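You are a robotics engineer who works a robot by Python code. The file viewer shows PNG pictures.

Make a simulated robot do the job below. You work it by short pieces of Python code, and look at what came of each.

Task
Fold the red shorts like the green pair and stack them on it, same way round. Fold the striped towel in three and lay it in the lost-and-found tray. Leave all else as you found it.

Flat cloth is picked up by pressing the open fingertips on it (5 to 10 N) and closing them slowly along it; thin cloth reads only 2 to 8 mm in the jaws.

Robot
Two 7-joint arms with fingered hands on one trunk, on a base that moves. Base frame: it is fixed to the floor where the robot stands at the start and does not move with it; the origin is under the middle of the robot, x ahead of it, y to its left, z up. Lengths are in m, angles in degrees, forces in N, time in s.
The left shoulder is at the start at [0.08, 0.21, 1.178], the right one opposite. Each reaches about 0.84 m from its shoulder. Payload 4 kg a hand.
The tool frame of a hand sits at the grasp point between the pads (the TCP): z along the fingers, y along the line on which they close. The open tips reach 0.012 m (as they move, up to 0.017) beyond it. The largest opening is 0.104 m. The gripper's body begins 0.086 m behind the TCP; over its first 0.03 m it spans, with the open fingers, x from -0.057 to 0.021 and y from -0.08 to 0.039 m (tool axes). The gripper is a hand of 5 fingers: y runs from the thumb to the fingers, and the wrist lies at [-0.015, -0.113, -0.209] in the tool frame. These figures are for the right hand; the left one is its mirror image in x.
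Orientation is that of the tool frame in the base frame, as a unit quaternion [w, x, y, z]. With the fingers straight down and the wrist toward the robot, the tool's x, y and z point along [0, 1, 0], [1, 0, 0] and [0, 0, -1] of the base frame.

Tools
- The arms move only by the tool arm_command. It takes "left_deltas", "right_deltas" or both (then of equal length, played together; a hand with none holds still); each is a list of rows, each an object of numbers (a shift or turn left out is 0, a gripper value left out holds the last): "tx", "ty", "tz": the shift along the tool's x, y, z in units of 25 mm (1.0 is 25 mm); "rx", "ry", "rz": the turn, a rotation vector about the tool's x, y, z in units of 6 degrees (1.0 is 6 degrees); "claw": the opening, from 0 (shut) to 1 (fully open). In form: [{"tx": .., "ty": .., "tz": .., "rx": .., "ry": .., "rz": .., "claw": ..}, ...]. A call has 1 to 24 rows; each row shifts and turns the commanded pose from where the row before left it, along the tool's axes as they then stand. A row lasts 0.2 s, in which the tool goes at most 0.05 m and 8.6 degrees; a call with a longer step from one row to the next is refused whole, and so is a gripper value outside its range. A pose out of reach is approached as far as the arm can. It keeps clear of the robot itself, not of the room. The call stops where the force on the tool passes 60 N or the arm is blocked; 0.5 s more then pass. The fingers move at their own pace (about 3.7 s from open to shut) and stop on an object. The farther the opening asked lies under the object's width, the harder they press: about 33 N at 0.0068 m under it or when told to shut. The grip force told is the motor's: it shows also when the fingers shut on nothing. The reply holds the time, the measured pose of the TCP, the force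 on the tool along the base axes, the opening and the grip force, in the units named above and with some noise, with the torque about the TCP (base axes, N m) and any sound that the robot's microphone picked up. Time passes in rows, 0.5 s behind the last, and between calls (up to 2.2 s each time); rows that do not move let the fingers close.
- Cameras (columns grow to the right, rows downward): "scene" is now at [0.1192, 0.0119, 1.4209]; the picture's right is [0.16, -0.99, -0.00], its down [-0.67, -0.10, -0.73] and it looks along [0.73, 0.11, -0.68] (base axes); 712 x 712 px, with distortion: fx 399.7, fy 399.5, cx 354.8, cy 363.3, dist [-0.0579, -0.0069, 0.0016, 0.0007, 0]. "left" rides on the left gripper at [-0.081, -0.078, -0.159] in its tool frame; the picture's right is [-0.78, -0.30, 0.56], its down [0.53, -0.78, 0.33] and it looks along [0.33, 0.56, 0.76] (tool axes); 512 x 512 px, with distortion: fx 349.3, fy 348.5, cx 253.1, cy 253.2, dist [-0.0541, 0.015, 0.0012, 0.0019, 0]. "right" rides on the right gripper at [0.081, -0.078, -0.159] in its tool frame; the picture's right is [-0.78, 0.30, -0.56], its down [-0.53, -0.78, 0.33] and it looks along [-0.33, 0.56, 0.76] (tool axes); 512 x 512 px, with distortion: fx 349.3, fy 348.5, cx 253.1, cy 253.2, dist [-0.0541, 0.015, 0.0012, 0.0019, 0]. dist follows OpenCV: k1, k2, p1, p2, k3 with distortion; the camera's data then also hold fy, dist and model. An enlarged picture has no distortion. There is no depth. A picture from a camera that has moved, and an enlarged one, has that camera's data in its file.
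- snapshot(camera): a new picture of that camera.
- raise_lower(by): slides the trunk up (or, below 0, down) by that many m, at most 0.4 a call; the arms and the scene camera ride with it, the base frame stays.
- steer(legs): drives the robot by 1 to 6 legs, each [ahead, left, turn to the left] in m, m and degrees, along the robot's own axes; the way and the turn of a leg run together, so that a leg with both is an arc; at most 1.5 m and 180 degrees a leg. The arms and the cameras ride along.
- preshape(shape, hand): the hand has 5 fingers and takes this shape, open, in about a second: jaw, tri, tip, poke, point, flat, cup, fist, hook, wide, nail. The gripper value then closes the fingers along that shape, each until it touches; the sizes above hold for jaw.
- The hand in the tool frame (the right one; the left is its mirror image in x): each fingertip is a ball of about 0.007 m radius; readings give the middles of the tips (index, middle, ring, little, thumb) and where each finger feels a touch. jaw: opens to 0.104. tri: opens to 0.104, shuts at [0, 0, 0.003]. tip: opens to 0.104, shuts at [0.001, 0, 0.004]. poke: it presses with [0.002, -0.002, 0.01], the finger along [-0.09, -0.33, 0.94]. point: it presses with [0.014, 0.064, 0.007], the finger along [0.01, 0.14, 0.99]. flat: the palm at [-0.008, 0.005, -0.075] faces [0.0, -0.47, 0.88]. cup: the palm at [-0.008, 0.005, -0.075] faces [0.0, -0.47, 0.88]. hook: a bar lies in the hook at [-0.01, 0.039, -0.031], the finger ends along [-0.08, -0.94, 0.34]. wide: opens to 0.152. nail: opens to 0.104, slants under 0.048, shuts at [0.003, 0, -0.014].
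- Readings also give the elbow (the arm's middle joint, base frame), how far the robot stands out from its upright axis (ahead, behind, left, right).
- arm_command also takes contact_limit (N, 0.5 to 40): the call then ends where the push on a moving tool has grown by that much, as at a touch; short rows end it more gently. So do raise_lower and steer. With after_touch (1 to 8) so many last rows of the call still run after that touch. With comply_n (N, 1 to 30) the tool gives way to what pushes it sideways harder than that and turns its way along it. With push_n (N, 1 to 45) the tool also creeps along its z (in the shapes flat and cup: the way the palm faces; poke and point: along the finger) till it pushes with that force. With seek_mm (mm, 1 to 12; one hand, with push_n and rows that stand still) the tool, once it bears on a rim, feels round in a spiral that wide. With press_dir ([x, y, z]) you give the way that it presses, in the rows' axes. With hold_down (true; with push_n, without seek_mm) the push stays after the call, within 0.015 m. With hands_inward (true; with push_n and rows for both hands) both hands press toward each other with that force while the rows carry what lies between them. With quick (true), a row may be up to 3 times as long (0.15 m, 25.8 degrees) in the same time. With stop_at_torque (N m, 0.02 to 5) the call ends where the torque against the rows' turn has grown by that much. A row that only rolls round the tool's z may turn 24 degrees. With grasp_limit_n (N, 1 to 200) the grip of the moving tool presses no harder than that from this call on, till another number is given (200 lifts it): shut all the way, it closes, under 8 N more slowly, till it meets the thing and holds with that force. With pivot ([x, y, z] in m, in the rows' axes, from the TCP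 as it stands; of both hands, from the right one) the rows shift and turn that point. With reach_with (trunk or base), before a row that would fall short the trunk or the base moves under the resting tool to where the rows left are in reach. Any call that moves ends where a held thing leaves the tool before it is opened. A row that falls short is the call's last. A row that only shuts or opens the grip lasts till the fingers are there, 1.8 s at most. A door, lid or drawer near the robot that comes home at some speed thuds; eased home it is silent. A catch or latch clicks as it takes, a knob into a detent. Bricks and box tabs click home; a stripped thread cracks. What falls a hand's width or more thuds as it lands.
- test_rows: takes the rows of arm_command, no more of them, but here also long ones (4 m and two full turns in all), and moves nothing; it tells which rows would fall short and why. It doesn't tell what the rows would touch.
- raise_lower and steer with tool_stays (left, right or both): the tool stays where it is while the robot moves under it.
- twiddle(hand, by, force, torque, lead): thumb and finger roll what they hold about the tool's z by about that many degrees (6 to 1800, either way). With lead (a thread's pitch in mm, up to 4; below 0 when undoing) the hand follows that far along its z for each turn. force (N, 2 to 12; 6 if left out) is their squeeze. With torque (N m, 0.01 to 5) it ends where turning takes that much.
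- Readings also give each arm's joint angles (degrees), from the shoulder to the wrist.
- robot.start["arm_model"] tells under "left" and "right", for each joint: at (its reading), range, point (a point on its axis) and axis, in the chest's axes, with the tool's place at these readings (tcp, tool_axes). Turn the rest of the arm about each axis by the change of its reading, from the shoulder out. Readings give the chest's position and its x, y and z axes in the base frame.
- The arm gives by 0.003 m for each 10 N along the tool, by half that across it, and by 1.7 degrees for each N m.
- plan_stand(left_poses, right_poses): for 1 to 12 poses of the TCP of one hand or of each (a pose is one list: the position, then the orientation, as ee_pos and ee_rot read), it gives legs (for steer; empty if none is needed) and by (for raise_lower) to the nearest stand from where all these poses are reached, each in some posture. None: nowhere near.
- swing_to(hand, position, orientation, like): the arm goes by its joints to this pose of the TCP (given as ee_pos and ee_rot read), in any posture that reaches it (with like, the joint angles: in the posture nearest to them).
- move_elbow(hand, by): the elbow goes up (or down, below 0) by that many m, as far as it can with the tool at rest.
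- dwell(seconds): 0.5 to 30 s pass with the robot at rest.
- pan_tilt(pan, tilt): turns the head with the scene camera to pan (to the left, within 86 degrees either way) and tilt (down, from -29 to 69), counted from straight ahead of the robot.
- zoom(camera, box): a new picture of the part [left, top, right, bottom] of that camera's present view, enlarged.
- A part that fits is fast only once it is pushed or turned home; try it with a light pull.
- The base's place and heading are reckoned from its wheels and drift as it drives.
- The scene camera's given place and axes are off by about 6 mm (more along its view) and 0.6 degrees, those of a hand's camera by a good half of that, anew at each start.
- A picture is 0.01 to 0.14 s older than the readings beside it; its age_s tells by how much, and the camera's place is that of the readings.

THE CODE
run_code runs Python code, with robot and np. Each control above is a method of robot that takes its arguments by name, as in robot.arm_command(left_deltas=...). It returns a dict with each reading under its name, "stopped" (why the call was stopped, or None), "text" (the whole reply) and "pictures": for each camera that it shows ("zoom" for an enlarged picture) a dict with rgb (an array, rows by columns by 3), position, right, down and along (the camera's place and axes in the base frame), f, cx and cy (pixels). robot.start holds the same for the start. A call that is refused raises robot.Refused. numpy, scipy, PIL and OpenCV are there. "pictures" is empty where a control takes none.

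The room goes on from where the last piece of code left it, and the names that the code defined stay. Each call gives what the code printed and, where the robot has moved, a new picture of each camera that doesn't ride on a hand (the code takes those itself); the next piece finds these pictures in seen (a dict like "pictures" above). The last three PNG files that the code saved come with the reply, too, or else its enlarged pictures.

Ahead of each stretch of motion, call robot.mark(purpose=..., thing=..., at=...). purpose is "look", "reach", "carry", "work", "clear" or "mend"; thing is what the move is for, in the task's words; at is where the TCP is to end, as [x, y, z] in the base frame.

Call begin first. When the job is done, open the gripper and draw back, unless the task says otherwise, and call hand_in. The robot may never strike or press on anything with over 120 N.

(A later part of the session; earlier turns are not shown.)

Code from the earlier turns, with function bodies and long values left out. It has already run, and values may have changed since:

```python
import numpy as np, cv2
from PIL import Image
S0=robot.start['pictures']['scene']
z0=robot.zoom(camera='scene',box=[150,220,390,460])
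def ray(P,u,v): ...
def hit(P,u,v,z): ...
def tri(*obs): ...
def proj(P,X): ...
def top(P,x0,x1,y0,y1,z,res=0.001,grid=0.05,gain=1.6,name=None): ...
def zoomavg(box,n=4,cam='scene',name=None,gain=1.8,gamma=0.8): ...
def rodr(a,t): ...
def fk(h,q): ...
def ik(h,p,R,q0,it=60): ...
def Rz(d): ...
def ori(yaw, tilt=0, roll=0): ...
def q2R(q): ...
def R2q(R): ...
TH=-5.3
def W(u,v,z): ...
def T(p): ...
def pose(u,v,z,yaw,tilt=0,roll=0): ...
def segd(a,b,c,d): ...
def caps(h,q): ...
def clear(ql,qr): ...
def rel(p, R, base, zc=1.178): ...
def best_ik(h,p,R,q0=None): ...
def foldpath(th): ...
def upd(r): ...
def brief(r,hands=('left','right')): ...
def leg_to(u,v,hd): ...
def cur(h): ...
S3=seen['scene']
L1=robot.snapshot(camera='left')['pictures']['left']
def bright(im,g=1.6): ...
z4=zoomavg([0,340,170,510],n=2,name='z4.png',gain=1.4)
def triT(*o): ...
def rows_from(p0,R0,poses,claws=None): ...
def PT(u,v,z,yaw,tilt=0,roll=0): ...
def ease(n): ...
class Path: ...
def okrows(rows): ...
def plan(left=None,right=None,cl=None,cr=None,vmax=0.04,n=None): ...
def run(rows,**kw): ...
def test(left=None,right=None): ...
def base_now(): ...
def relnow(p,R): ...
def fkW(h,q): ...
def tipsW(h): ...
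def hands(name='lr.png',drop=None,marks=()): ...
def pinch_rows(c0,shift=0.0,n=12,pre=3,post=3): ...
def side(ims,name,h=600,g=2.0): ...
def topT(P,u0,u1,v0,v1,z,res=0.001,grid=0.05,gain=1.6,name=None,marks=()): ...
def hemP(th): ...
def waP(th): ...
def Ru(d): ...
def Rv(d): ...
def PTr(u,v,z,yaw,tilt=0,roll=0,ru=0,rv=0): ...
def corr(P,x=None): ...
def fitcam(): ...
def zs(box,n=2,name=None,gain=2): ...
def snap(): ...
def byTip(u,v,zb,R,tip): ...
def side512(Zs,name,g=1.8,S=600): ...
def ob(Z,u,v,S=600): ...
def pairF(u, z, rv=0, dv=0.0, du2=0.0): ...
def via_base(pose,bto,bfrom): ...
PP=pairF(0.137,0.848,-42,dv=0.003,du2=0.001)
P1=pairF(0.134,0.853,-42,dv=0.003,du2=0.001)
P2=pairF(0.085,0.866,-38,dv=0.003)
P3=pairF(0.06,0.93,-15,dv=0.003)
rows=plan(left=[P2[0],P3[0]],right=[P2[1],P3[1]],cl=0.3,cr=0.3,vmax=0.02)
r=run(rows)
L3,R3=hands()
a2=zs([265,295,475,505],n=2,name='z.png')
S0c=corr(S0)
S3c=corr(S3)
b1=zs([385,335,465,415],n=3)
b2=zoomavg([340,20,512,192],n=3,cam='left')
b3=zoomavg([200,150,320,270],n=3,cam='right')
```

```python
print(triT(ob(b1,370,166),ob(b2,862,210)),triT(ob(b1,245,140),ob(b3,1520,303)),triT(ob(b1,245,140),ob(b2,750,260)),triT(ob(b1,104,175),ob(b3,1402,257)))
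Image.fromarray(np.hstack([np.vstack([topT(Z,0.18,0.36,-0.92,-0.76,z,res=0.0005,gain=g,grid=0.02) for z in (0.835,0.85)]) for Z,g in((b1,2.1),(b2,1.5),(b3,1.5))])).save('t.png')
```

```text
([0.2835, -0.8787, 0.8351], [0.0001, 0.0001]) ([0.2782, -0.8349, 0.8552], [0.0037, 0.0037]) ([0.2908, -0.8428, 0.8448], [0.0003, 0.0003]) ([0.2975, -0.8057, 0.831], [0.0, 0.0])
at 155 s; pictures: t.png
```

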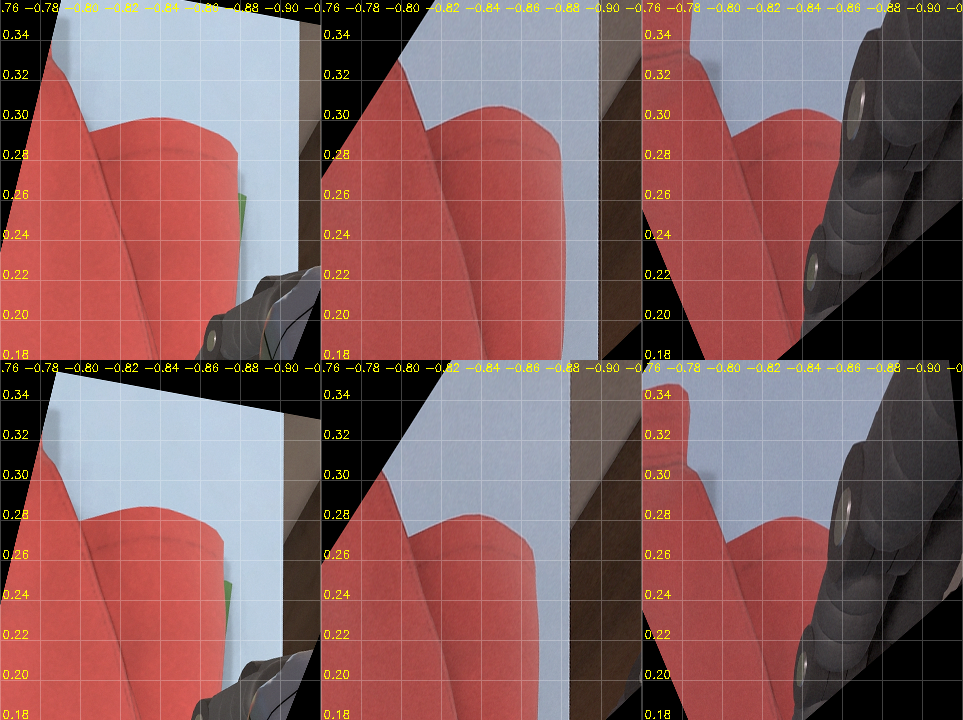

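```python
robot.mark(purpose='reach',thing='striped towel',at=W(0.1,0.5,0.86).tolist())
r=upd(robot.steer(legs=[leg_to(-0.37,0.36,0.0)]));brief(r);print(base_now())
r=upd(robot.pan_tilt(pan=18,tilt=52))
```

```text
t 159.5 stopped: None base [0.26, 0.2263, -5.5] chest z 1.1779
  left T [0.0752, 0.3331, 0.9301] F [-1.5, -1.8, -0.9] w 0.0332 g 0.0 q [17.4, 37.1, -72.5, 116.6, -3.9, -93.0, 54.2] elb [-0.13, 0.62, 0.94]
  right T [0.0807, 0.1346, 0.9305] F [1.2, 2.4, 0.6] w 0.0327 g 0.0 q [65.2, 13.5, -56.8, 126.7, 24.2, -81.6, -3.6] elb [-0.28, 0.07, 0.88]
(np.float64(-0.37425498884336034), np.float64(0.34269497125848847), -0.20000000000000018)
at 161 s; pictures: scene
```

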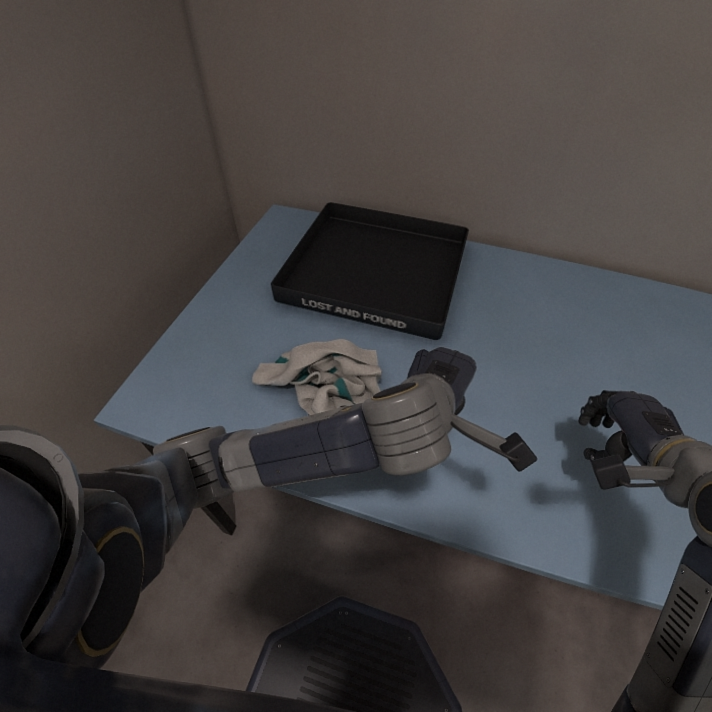

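```python
S4=corr(seen['scene'])
w1=zs([245,300,395,450],n=4,name='z.png',gain=1.5)
w2=zs([245,330,325,410],n=4);w3=zs([320,330,400,410],n=4)
side512([w2,w3],'z2.png',g=1.5,S=800)
L3,R3=hands()
```

```text
at 161 s; pictures: z.png, z2.png, lr.png
```

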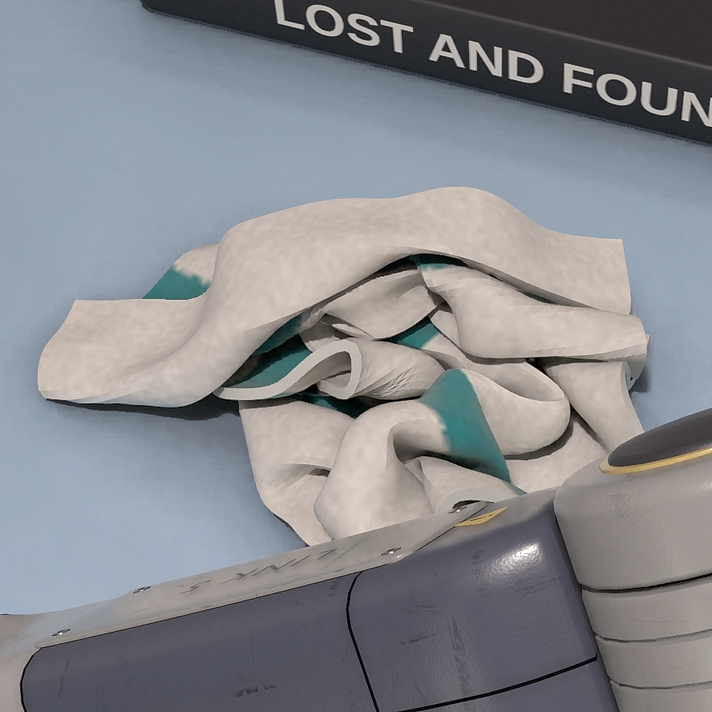

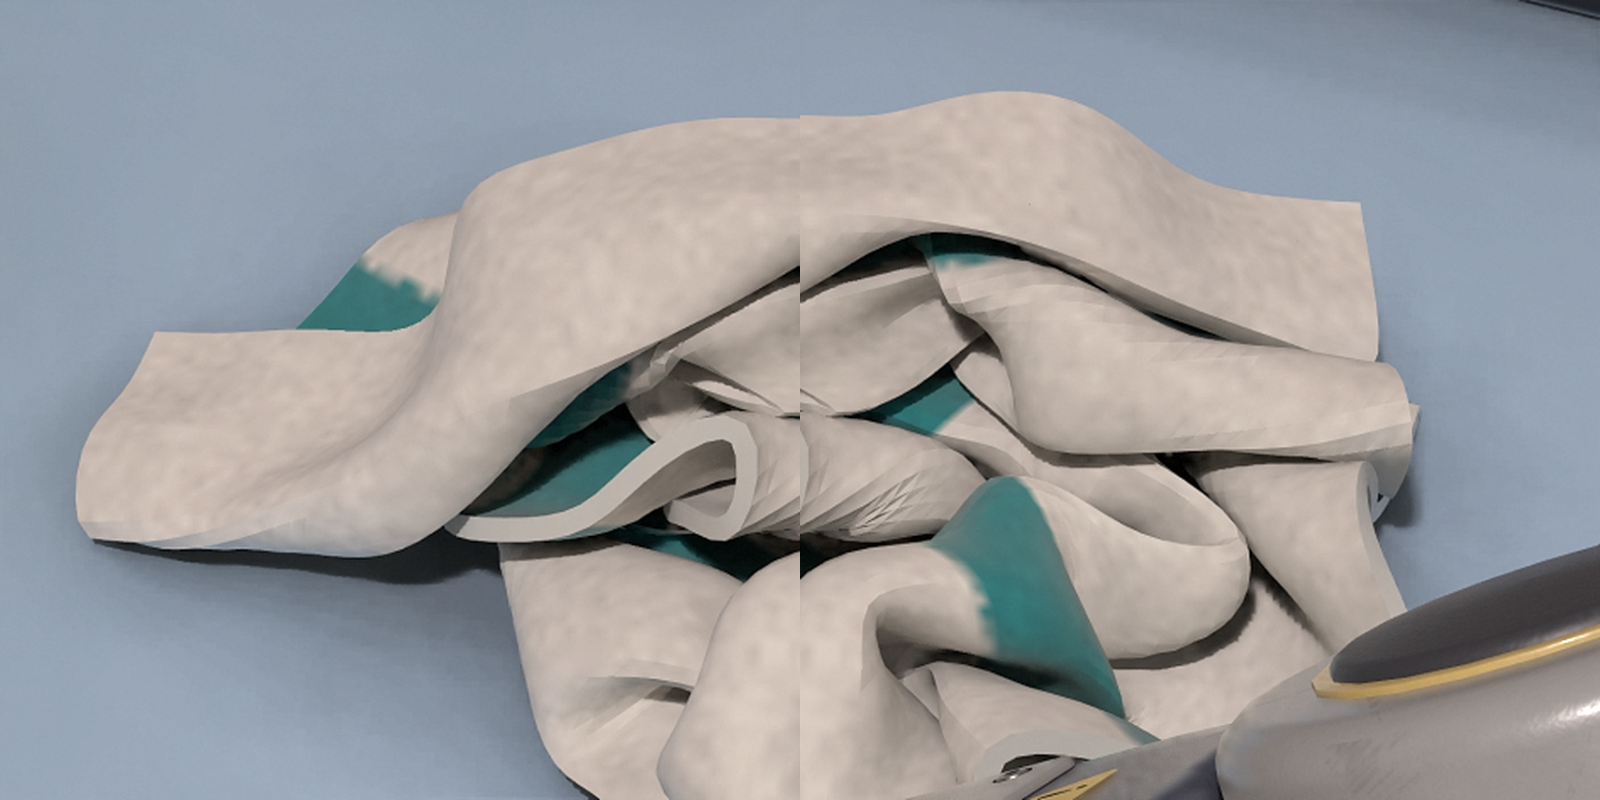

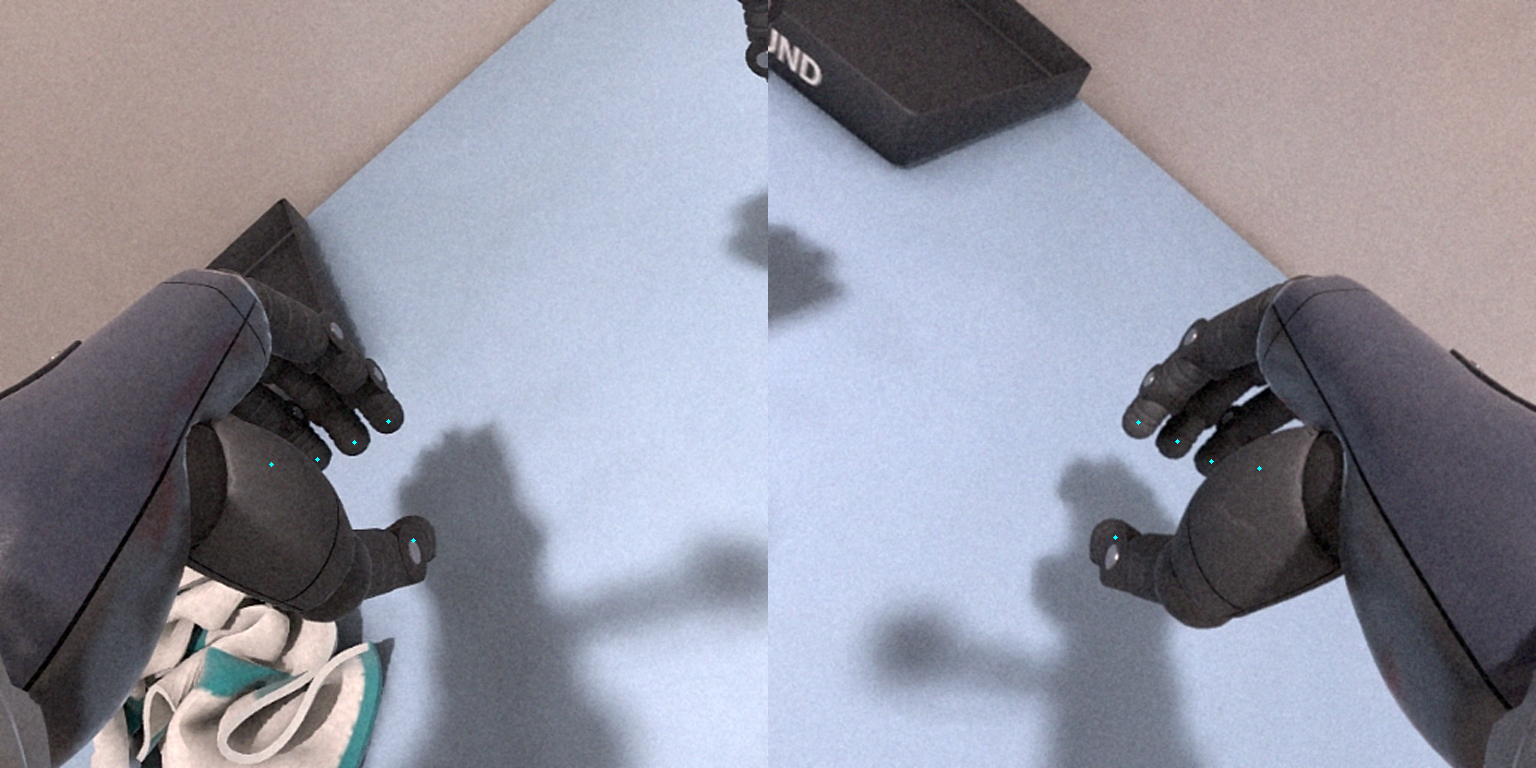

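```python
z4c=corr(z4);z0c=corr(z0['pictures']['zoom'])
print('tray now',[T(hit(S4,u,v,z)).round(3) for u,v,z in((271,284,0.86),(329,202,0.862),(468,228,0.862),(444,325,0.86))])
print('table edge',[T(hit(S4,u,v,0.8)).round(3) for u,v in((94,419),(400,530),(640,600))])
print('right corner',triT((w1,622,239),(z4c,503,164)),triT((w1,622,239),(z4c,503,164),(L1,145,394)))
print('left corner',triT((w1,75,300),(z4c,8,340)),triT((w1,75,300),(z0c,124,375)))
for z in(0.81,0.82,0.83,0.84):print(z,T(hit(w1,75,300,z)).round(3),T(hit(w1,622,239,z)).round(3))
topT(w1,-0.02,0.33,0.40,0.8,0.825,res=0.0005,gain=1.6,name='t.png');
```

```text
tray now [array([0.301, 0.734, 0.86 ]), array([0.648, 0.733, 0.862]), array([0.642, 0.367, 0.862]), array([0.295, 0.366, 0.86 ])]
table edge [array([-0.072,  0.923,  0.8  ]), array([-0.082,  0.352,  0.8  ]), array([-0.078,  0.007,  0.8  ])]
right corner ([0.1901, 0.4711, 0.8573], [0.0042, 0.0042]) ([0.1714, 0.463, 0.8879], [0.0038, 0.0141, 0.012])
left corner ([0.1091, 0.6677, 0.8376], [0.0052, 0.0052]) ([0.1274, 0.6871, 0.8122], [0.0054, 0.0054])
0.81 [0.133 0.685 0.81 ] [0.235 0.482 0.81 ]
0.82 [0.127 0.68  0.82 ] [0.226 0.48  0.82 ]
0.83 [0.12  0.675 0.83 ] [0.218 0.478 0.83 ]
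0.84 [0.113 0.669 0.84 ] [0.21  0.476 0.84 ]
at 161 s; pictures: t.png
```

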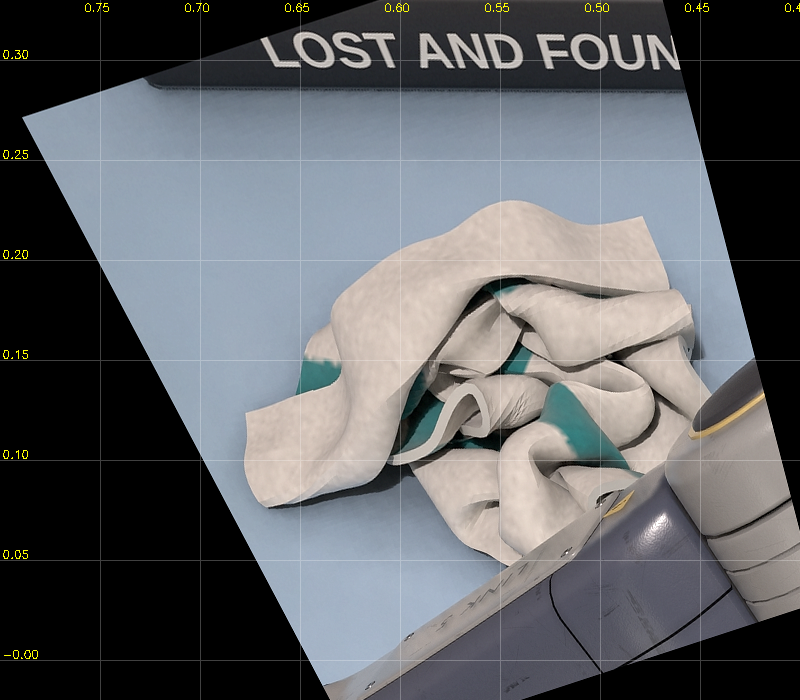

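```python
BT=(-0.305,0.47,0.0)
hl=PT(0.122,0.668,0.885,-6,-3,18);hr=PT(0.20,0.488,0.905,12,3,18)
for p_,h in((hl,'left'),(hr,'right'),(PT(0.122,0.668,0.82,-6,-3,30),'left'),(PT(0.20,0.488,0.84,12,3,25),'right')):
    q,e=ik(h,*rel(*p_,BT),[50,50,-60,90,50,-70,0]);print(h,q.round(),round(e,3),fk(h,q)[2][3].round(2))
robot.mark(purpose='reach',thing='striped towel: the two corners of its top end',at=hl[0].tolist())
r=upd(robot.steer(legs=[leg_to(*BT)]));brief(r);print(base_now())
rows=plan(left=[PT(0.125,0.60,0.93,-8,-3,0),hl],right=[PT(0.18,0.40,0.945,10,3,0),hr],cl=0.42,cr=0.42,vmax=0.04)
print(robot.test_rows(**rows)['text'][:200])
r=run(rows);brief(r)
L3,R3=hands()
```

```text
left [ 55.  48. -71. 109.  44. -99.  31.] 0.0 [ 0.19  0.4  -0.21]
right [  9.  63. -63.  79.  45. -93.  46.] 0.0 [ 0.34 -0.27 -0.14]
left [ 50.  46. -74.  94.  45. -97.  27.] 0.0 [ 0.2   0.39 -0.21]
right [  6.  59. -64.  68.  45. -88.  41.] 0.0 [ 0.33 -0.25 -0.16]
t 162.8 stopped: None base [0.3424, 0.3522, -5.1] chest z 1.1779
  left T [0.1429, 0.4645, 0.9303] F [-1.8, -1.8, -0.4] w 0.0332 g 0.1 q [17.4, 37.1, -72.5, 116.6, -3.9, -93.0, 54.2] elb [-0.06, 0.75, 0.94]
  right T [0.1495, 0.2661, 0.9302] F [-0.2, 2.3, 1.4] w 0.0327 g 0.1 q [65.2, 13.5, -56.8, 126.7, 24.2, -81.6, -3.6] elb [-0.21, 0.2, 0.88]
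(np.float64(-0.3038367306724729), np.float64(0.475668047165524), 0.20000000000000018)
every row is in reach
left fingertips at the last pose, as now bent (base frame): [[0.804, 0.495, 0.874], [0.807, 0.512, 0.873], [0.811, 0.529, 0.876], [0.819, 0.542, 0.886], [0.761, 0.51, 0.889]]
rig
t 165.4 stopped: None base [0.3423, 0.3522, -5.1] chest z 1.1775
  left T [0.1224, 0.6689, 0.8843] F [1.1, -1.9, -0.9] w 0.0429 g 0.2 q [48.9, 38.4, -59.4, 110.1, 34.8, -105.8, 22.8] elb [-0.12, 0.83, 0.94]
  right T [0.2001, 0.4887, 0.9043] F [0.7, 0.8, 0.8] w 0.0424 g 0.0 q [2.8, 54.8, -48.6, 80.7, 32.1, -99.7, 39.0] elb [0.01, 0.24, 0.99]
  > left joints allow a turn about the tool's z of: [190.0, -150.0]
  > right joints allow a turn about the tool's z of: [100.0, -120.0]
at 165 s; pictures: scene, lr.png
```

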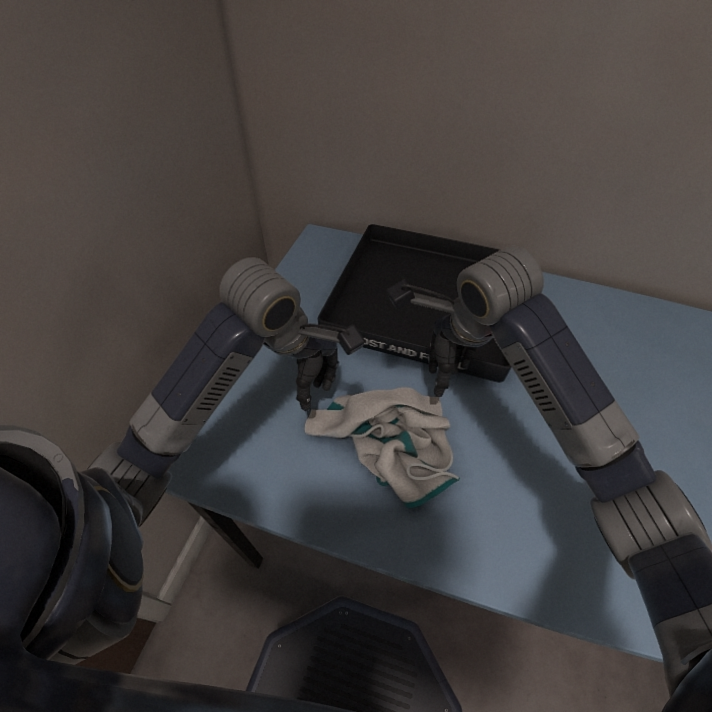

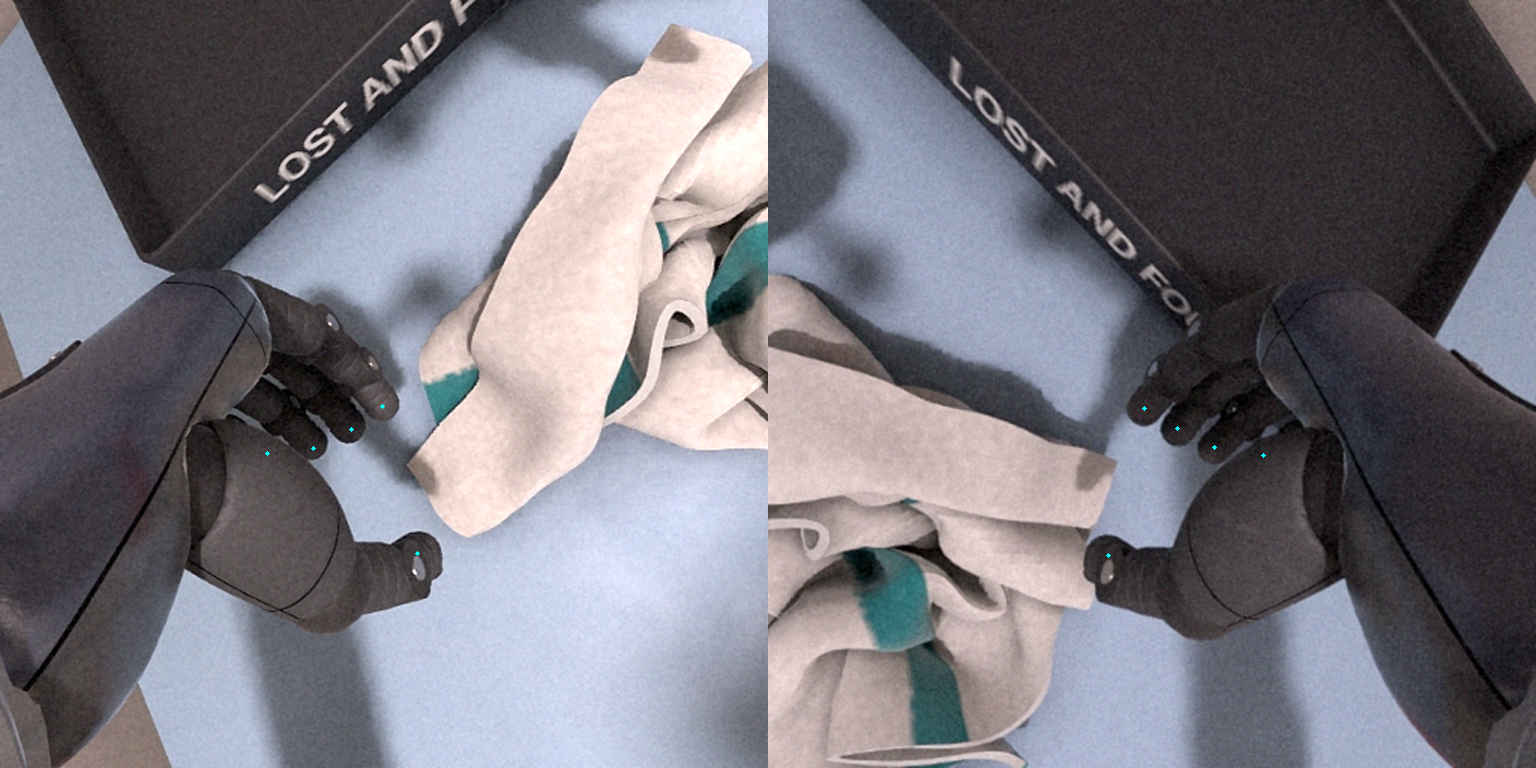

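```python
w1=zs([295,360,470,535],n=3,name='z.png',gain=1.5)
print('R corner',triT((L3,671/1.5,23/1.5),(R3,(1117-768)/1.5,461/1.5)))
print('R fold',triT((L3,751/1.5,58/1.5),(R3,(1092-768)/1.5,527/1.5)))
```

```text
R corner ([0.21, 0.4797, 0.8469], [0.0019, 0.0019])
R fold ([0.1802, 0.4662, 0.8374], [0.0017, 0.0017])
at 165 s; pictures: z.png
```

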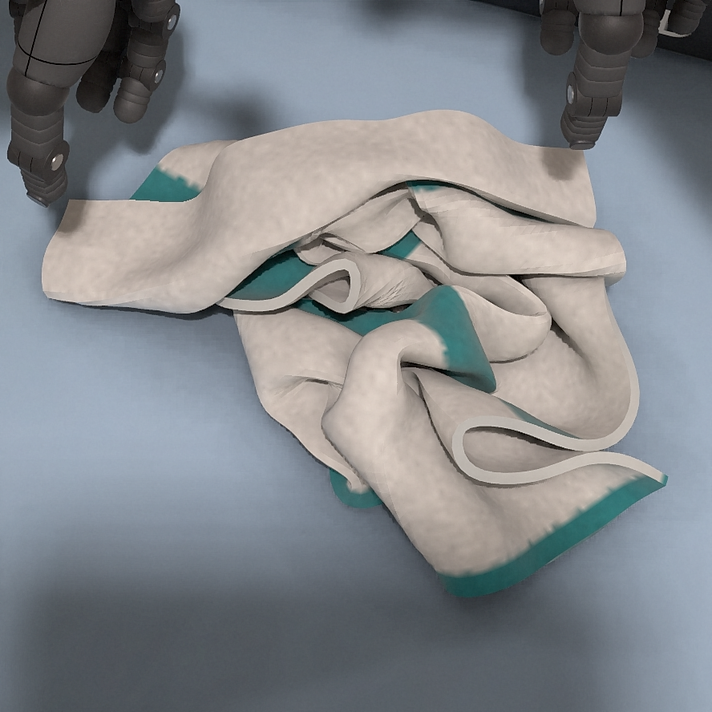

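```python
print('R corner',triT((w1,585,150),(L3,671/1.5,23/1.5),(R3,(1117-768)/1.5,461/1.5)))
print('L corner',triT((w1,70,200),(L3,407/1.5,464/1.5)))
print('L fold',triT((w1,47,296),(L3,468/1.5,537/1.5)))
print('teal mark',triT((w1,159,167),(L3,424/1.5,383/1.5)))
print('edge over teal',triT((w1,195,197),(L3,478/1.5,386/1.5)))
Image.fromarray(np.hstack([topT(w1,0.04,0.2,0.6,0.72,0.825,res=0.0003,gain=1.5,grid=0.02),topT(L3,0.04,0.2,0.6,0.72,0.825,res=0.0003,gain=1.0,grid=0.02),topT(w1,0.12,0.28,0.44,0.56,0.847,res=0.0003,gain=1.5,grid=0.02),topT(R3,0.12,0.28,0.44,0.56,0.847,res=0.0003,gain=1.1,grid=0.02)])).save('t.png')
Sx=snap();print('tray',[T(hit(Sx,u,v,z)).round(3) for u,v,z in((319,318,0.86),(510,365,0.86),(504,381,0.80))])
```

```text
R corner ([0.212, 0.4767, 0.8394], [0.0015, 0.0025, 0.0024])
L corner ([0.1349, 0.6862, 0.8067], [0.0002, 0.0002])
L fold ([0.0883, 0.6789, 0.8061], [0.001, 0.001])
teal mark ([0.164, 0.6548, 0.8061], [0.0004, 0.0004])
edge over teal ([0.141, 0.6295, 0.829], [0.0001, 0.0001])
tray [array([0.304, 0.735, 0.86 ]), array([0.303, 0.371, 0.86 ]), array([0.314, 0.365, 0.8  ])]
at 165 s; pictures: t.png
```

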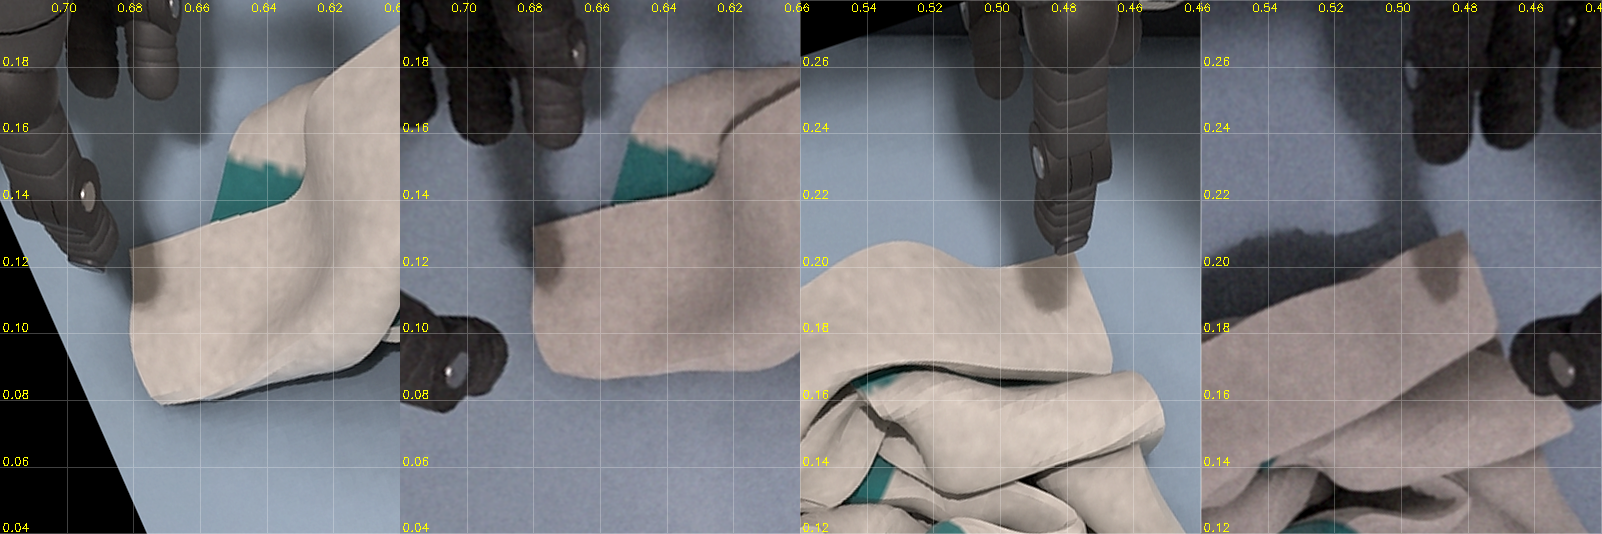

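```python
RlT=ori(10+TH,1,28);RrT=ori(-3+TH,8,24)
tipIL=np.array([-0.006,0.0285,0.0035]);tipIR=np.array([0.006,0.0285,0.0035])
left=[byTip(0.156,0.674,0.83,RlT,tipIL),byTip(0.153,0.673,0.8015,RlT,tipIL)]
right=[byTip(0.226,0.499,0.85,RrT,tipIR),byTip(0.221,0.499,0.822,RrT,tipIR)]
print(T(left[-1][0]+RlT@[-0.081,-0.078,-0.159]),T(right[-1][0]+RrT@[0.081,-0.078,-0.159]))
rows=plan(left=left,right=right,vmax=0.014)
print(robot.test_rows(**rows)['text'][:200])
r=run(rows);brief(r)
print([T(t).round(3).tolist() for t in tipsW('left')]);print([T(t).round(3).tolist() for t in tipsW('right')])
b1=zs([290,365,470,545],n=2)
b2=zoomavg([200,230,380,410],n=3,cam='left')
b3=zoomavg([130,230,310,410],n=3,cam='right')
side512([b1,b2,b3],'z.png',g=1.3)
```

```text
[0.14842228 0.59316766 1.00080014] [0.1961456  0.55202793 1.02885944]
every row is in reach
left fingertips at the last pose, as now bent (base frame): [[0.816, 0.507, 0.808], [0.815, 0.524, 0.808], [0.815, 0.541, 0.812], [0.822, 0.555, 0.822], [0.765, 0.509, 0.836]]
ri
t 167.1 stopped: None base [0.3423, 0.3522, -5.1] chest z 1.1778
  left T [0.1295, 0.6746, 0.8248] F [-0.7, -1.6, 0.1] w 0.0429 g 0.0 q [44.4, 37.4, -61.7, 97.2, 29.1, -105.5, 34.0] elb [-0.11, 0.82, 0.93]
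  right T [0.1961, 0.4942, 0.8435] F [-0.5, 0.1, 0.1] w 0.0424 g 0.0 q [2.4, 47.9, -47.3, 75.6, 29.7, -94.8, 52.2] elb [-0.01, 0.24, 0.97]
  > left_touch: [[-0.0101, 0.0302, 0.0123], -, -, -, -]
  > left joints allow a turn about the tool's z of: [140.0, -130.0]
  > right joints allow a turn about the tool's z of: [80.0, -120.0]
[[0.154, 0.673, 0.808], [0.151, 0.689, 0.808], [0.15, 0.707, 0.811], [0.155, 0.722, 0.822], [0.103, 0.67, 0.837]]
[[0.222, 0.5, 0.828], [0.221, 0.483, 0.827], [0.22, 0.466, 0.828], [0.225, 0.448, 0.836], [0.168, 0.496, 0.852]]
at 167 s; pictures: scene, z.png
```

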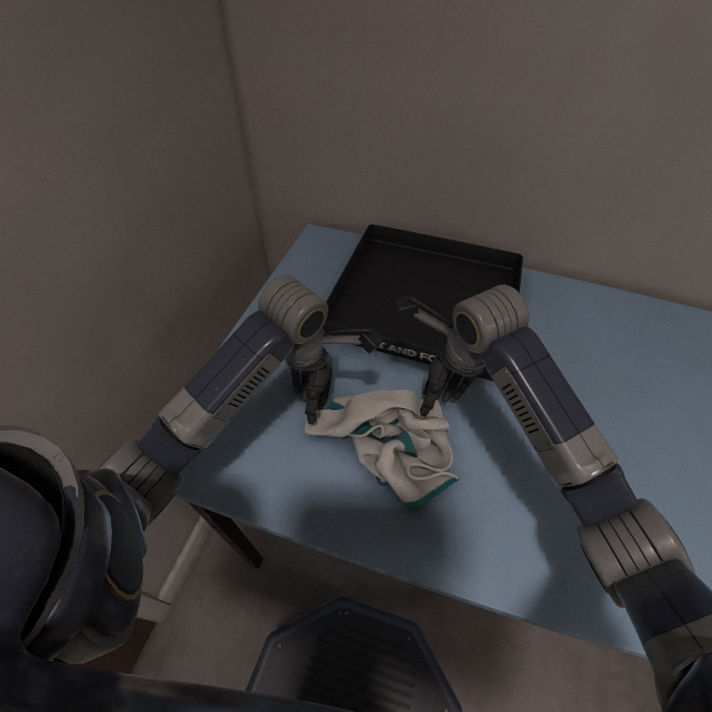

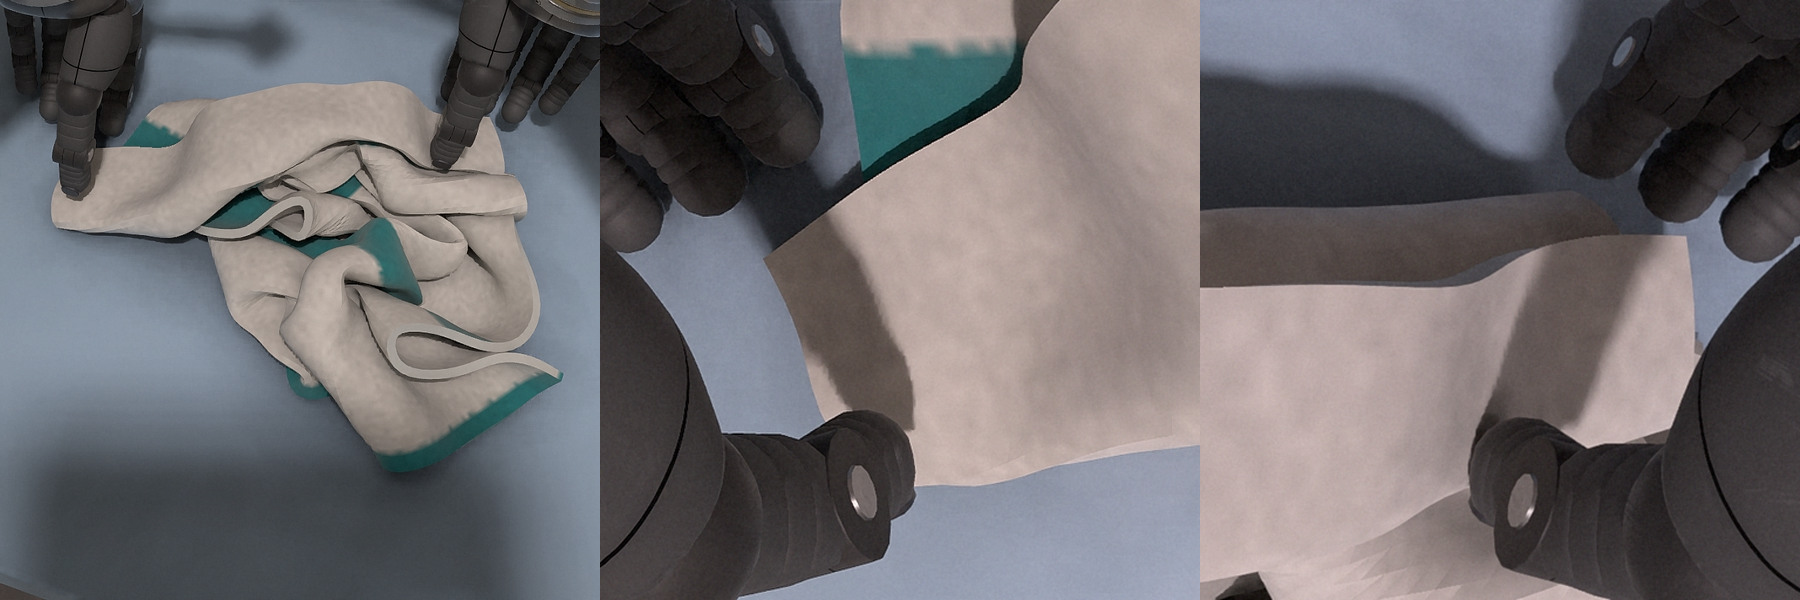

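```python
print('L',triT(ob(b2,764,258),(L3,407/1.5,464/1.5)),triT(ob(b2,764,258),(w1,70,200)),triT(ob(b2,764,258),(L3,407/1.5,464/1.5),(w1,70,200)))
print('R',triT(ob(b3,1687,237),ob(b1,492,117)))
for z in(0.825,0.835,0.845):print(z,T(hit(*ob(b3,1687,237),z)).round(3),T(hit(*ob(b3,1560,243),z)).round(3),T(hit(*ob(b3,1460,287),z)).round(3))
L4,R4=hands()
```

```text
L ([0.1348, 0.6858, 0.8068], [0.0001, 0.0001]) ([0.1348, 0.6861, 0.8067], [0.0003, 0.0003]) ([0.1349, 0.686, 0.8067], [0.0003, 0.0001, 0.0003])
R ([0.2126, 0.4767, 0.826], [0.0, 0.0])
0.825 [0.213 0.476 0.825] [0.202 0.498 0.825] [0.187 0.512 0.825]
0.835 [0.212 0.48  0.835] [0.201 0.501 0.835] [0.188 0.514 0.835]
0.845 [0.211 0.484 0.845] [0.201 0.503 0.845] [0.188 0.516 0.845]
at 167 s; pictures: lr.png
```

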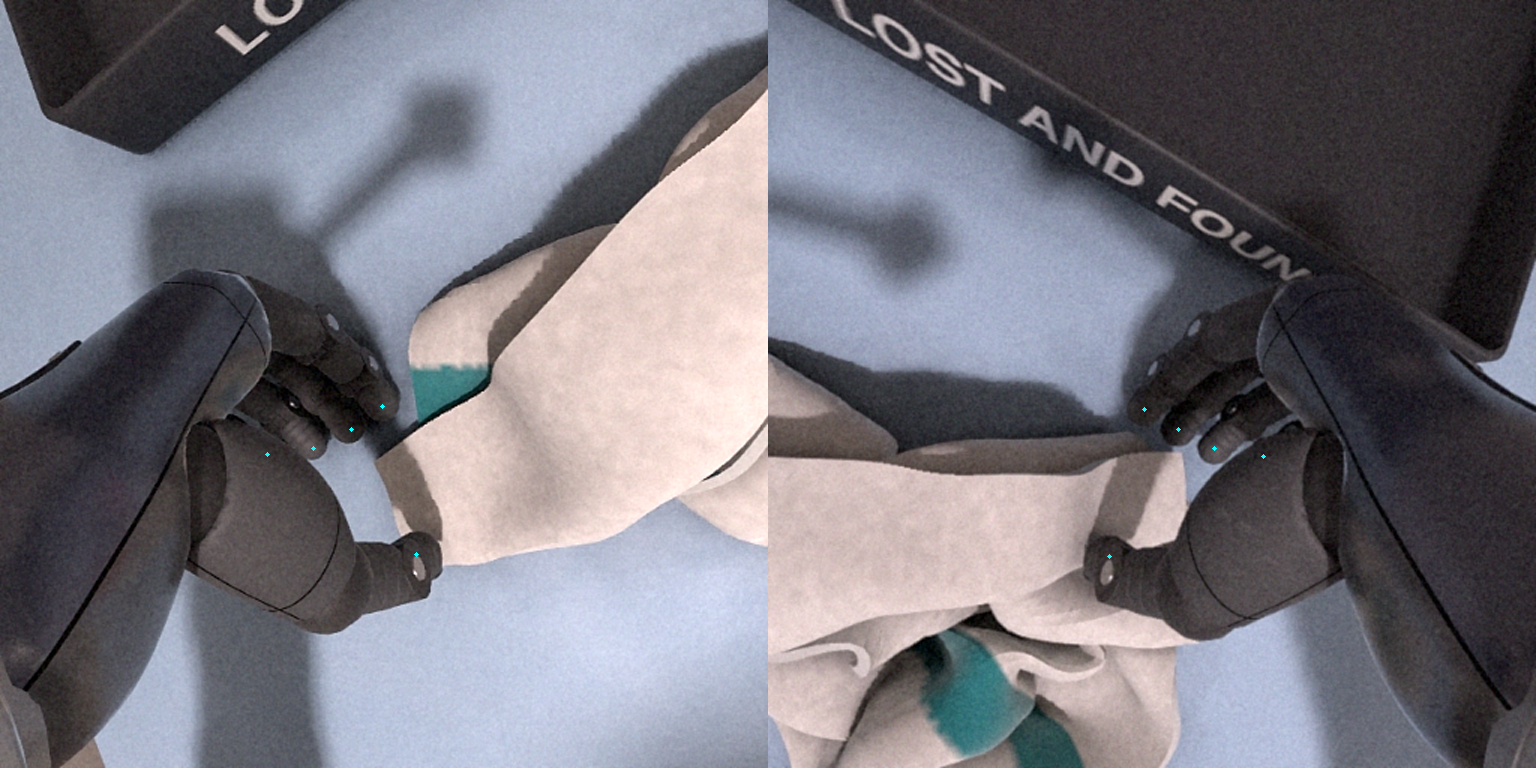

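```python
RlT=ori(10+TH,1,11);RrT=ori(-3+TH,8,33)
tipIL=np.array([-0.006,0.0195,0.0035]);tipIR=np.array([0.006,0.021,0.0035])
left=[byTip(0.150,0.672,0.803,ori(10+TH,1,26),tipIL),byTip(0.147,0.672,0.8025,RlT,tipIL)]
right=[byTip(0.223,0.496,0.832,ori(-3+TH,8,28),tipIR),byTip(0.221,0.494,0.819,RrT,tipIR)]
rows=plan(left=left,right=right,cl=0.23,cr=0.26,vmax=0.006,n=9)
print(robot.test_rows(**rows)['text'][:200])
r=run(rows);brief(r)
print([T(t).round(3).tolist() for t in tipsW('left')]);print([T(t).round(3).tolist() for t in tipsW('right')])
b1=zs([290,365,470,545],n=2)
b2=zoomavg([200,230,380,410],n=3,cam='left')
b3=zoomavg([130,230,310,410],n=3,cam='right')
side512([b1,b2,b3],'z.png',g=1.3)
```

```text
every row is in reach
left fingertips at the last pose, as now bent (base frame): [[0.818, 0.507, 0.807], [0.817, 0.524, 0.808], [0.816, 0.541, 0.812], [0.819, 0.555, 0.824], [0.761, 0.509, 0.819]]
ri
t 169.2 stopped: None base [0.3423, 0.3522, -5.1] chest z 1.1778
  left T [0.1282, 0.6749, 0.8168] F [1.4, 0.1, -0.3] w 0.0235 g 0.0 q [58.6, 23.9, -73.5, 110.4, 10.2, -93.7, 30.4] elb [-0.18, 0.79, 0.9]
  right T [0.2051, 0.4879, 0.8394] F [-0.8, 2.0, 2.1] w 0.0257 g 0.1 q [-0.3, 52.6, -43.5, 63.7, 36.1, -96.9, 48.0] elb [0.0, 0.25, 0.98]
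  > left joints allow a turn about the tool's z of: [210.0, -40.0]
  > right joints allow a turn about the tool's z of: [70.0, -100.0]
[[0.147, 0.672, 0.809], [0.144, 0.689, 0.809], [0.141, 0.706, 0.813], [0.143, 0.721, 0.824], [0.108, 0.671, 0.817]]
[[0.222, 0.494, 0.825], [0.22, 0.477, 0.823], [0.219, 0.46, 0.825], [0.225, 0.443, 0.832], [0.187, 0.489, 0.848]]
at 169 s; pictures: scene, z.png
```

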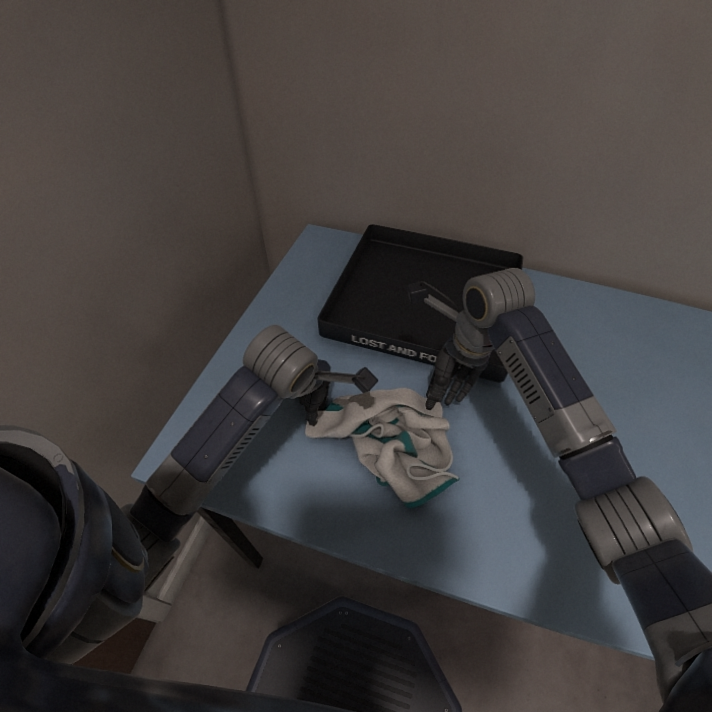

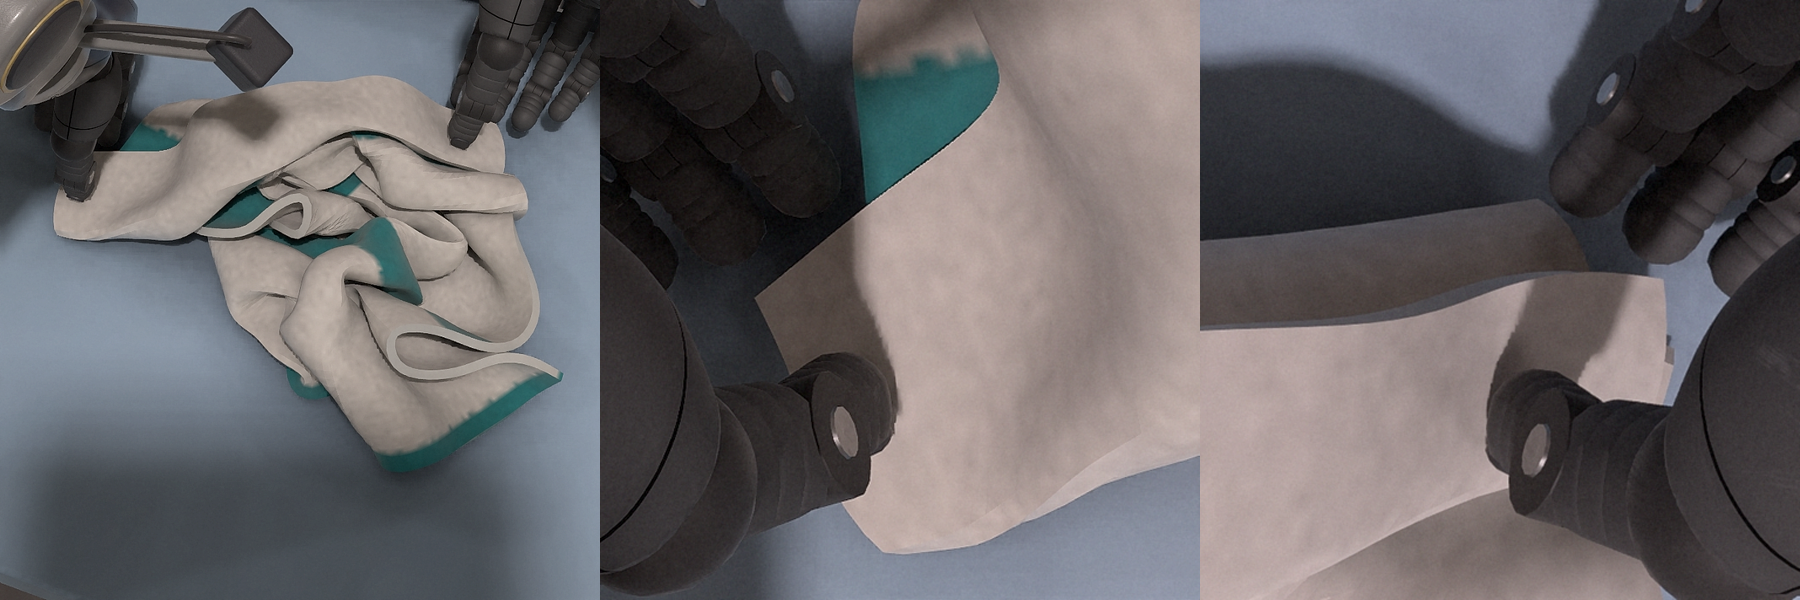

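```python
def tipc(c,h):return np.array([-0.006 if h=='left' else 0.006,0.0075+0.052*c,0.0035])
Lseq=[(0.144,0.8083,0.20,9),(0.139,0.8083,0.155,10),(0.134,0.809,0.11,12),(0.129,0.8105,0.06,14),(0.125,0.812,0.0,15),(0.124,0.8125,0.0,15),(0.124,0.8125,0.0,15)]
Rseq=[(0.216,0.820,0.22,36),(0.209,0.8195,0.17,36),(0.203,0.822,0.12,36),(0.198,0.827,0.06,35),(0.194,0.832,0.0,34),(0.193,0.833,0.0,34),(0.193,0.833,0.0,34)]
pl_=[byTip(u,0.672-(0.147-u)*0.17,z-0.007,ori(10+TH,1,ro),tipc(c,'left')) for u,z,c,ro in Lseq]
pr_=[byTip(u,0.494,z-0.007,ori(-3+TH,8,ro),tipc(c,'right')) for u,z,c,ro in Rseq]
robot.mark(purpose='work',thing='striped towel: pinch both corners',at=pl_[-1][0].tolist())
r=upd(robot.arm_command(left_deltas=rows_from(*cur('left'),pl_,[s[2] for s in Lseq]),right_deltas=rows_from(*cur('right'),pr_,[s[2] for s in Rseq])));brief(r)
if r['stopped']: r=upd(robot.arm_command(left_deltas=[dict(claw=0.0)],right_deltas=[dict(claw=0.0)]));brief(r)
print(r['left_fingertips'],r['right_fingertips'])
b1=zs([290,365,470,545],n=2)
b2=zoomavg([200,230,380,410],n=3,cam='left')
b3=zoomavg([130,230,310,410],n=3,cam='right')
side512([b1,b2,b3],'z.png',g=1.4)
```

```text
t 170.8 stopped: stopped in row 7 (left hand): the held thing left the tool; the commanded pose is now the measured one base [0.3423, 0.3522, -5.1] chest z 1.1778
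  left T [0.1161, 0.6726, 0.818] F [0.4, -1.7, -1.7] w 0.0 g 0.1 q [56.7, 24.8, -71.7, 110.3, 12.6, -97.8, 30.9] elb [-0.18, 0.79, 0.9]
  right T [0.1873, 0.4878, 0.8396] F [1.1, 1.5, 2.2] w 0.0062 g 32.9 q [0.6, 50.3, -43.7, 68.1, 35.5, -99.1, 49.7] elb [-0.0, 0.25, 0.98]
  > left joints allow a turn about the tool's z of: [210.0, -30.0]
  > right joints allow a turn about the tool's z of: [70.0, -110.0]
  > stopped in row 7 (left hand): the held thing left the tool; the commanded pose is now the measured one
t 171.6 stopped: stopped in row 1 (right hand): the held thing left the tool; the commanded pose is now the measured one base [0.3423, 0.3522, -5.1] chest z 1.1777
  left T [0.1164, 0.6727, 0.8179] F [0.6, -1.7, -1.7] w 0.0 g 33.0 q [56.7, 24.8, -71.7, 110.3, 12.7, -97.8, 30.9] elb [-0.18, 0.79, 0.9]
  right T [0.1877, 0.488, 0.8396] F [1.1, 1.5, 2.0] w 0.0 g 0.0 q [0.5, 50.3, -43.6, 68.1, 35.6, -99.1, 49.7] elb [-0.0, 0.25, 0.98]
  > left_mean force: [0.55, -1.69, -1.57]
  > right_mean force: [0.94, 1.58, 2.02]
  > left joints allow a turn about the tool's z of: [210.0, -30.0]
  > right joints allow a turn about the tool's z of: [70.0, -110.0]
  > stopped in row 1 (right hand): the held thing left the tool; the commanded pose is now the measured one
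[[-0.0068, 0.0007, 0.0028], [0.0107, 0.0009, 0.0042], [0.0276, -0.0005, -0.0001], [0.0437, 0.0018, -0.0119], [0.0007, 0.013, -0.0027]] [[0.006, 0.0096, 0.0054], [-0.0111, 0.0059, 0.0035], [-0.0276, 0.0015, 0.0007], [-0.0433, 0.0048, -0.0119], [0.0007, -0.0005, 0.0014]]
at 173 s; pictures: scene, z.png
```

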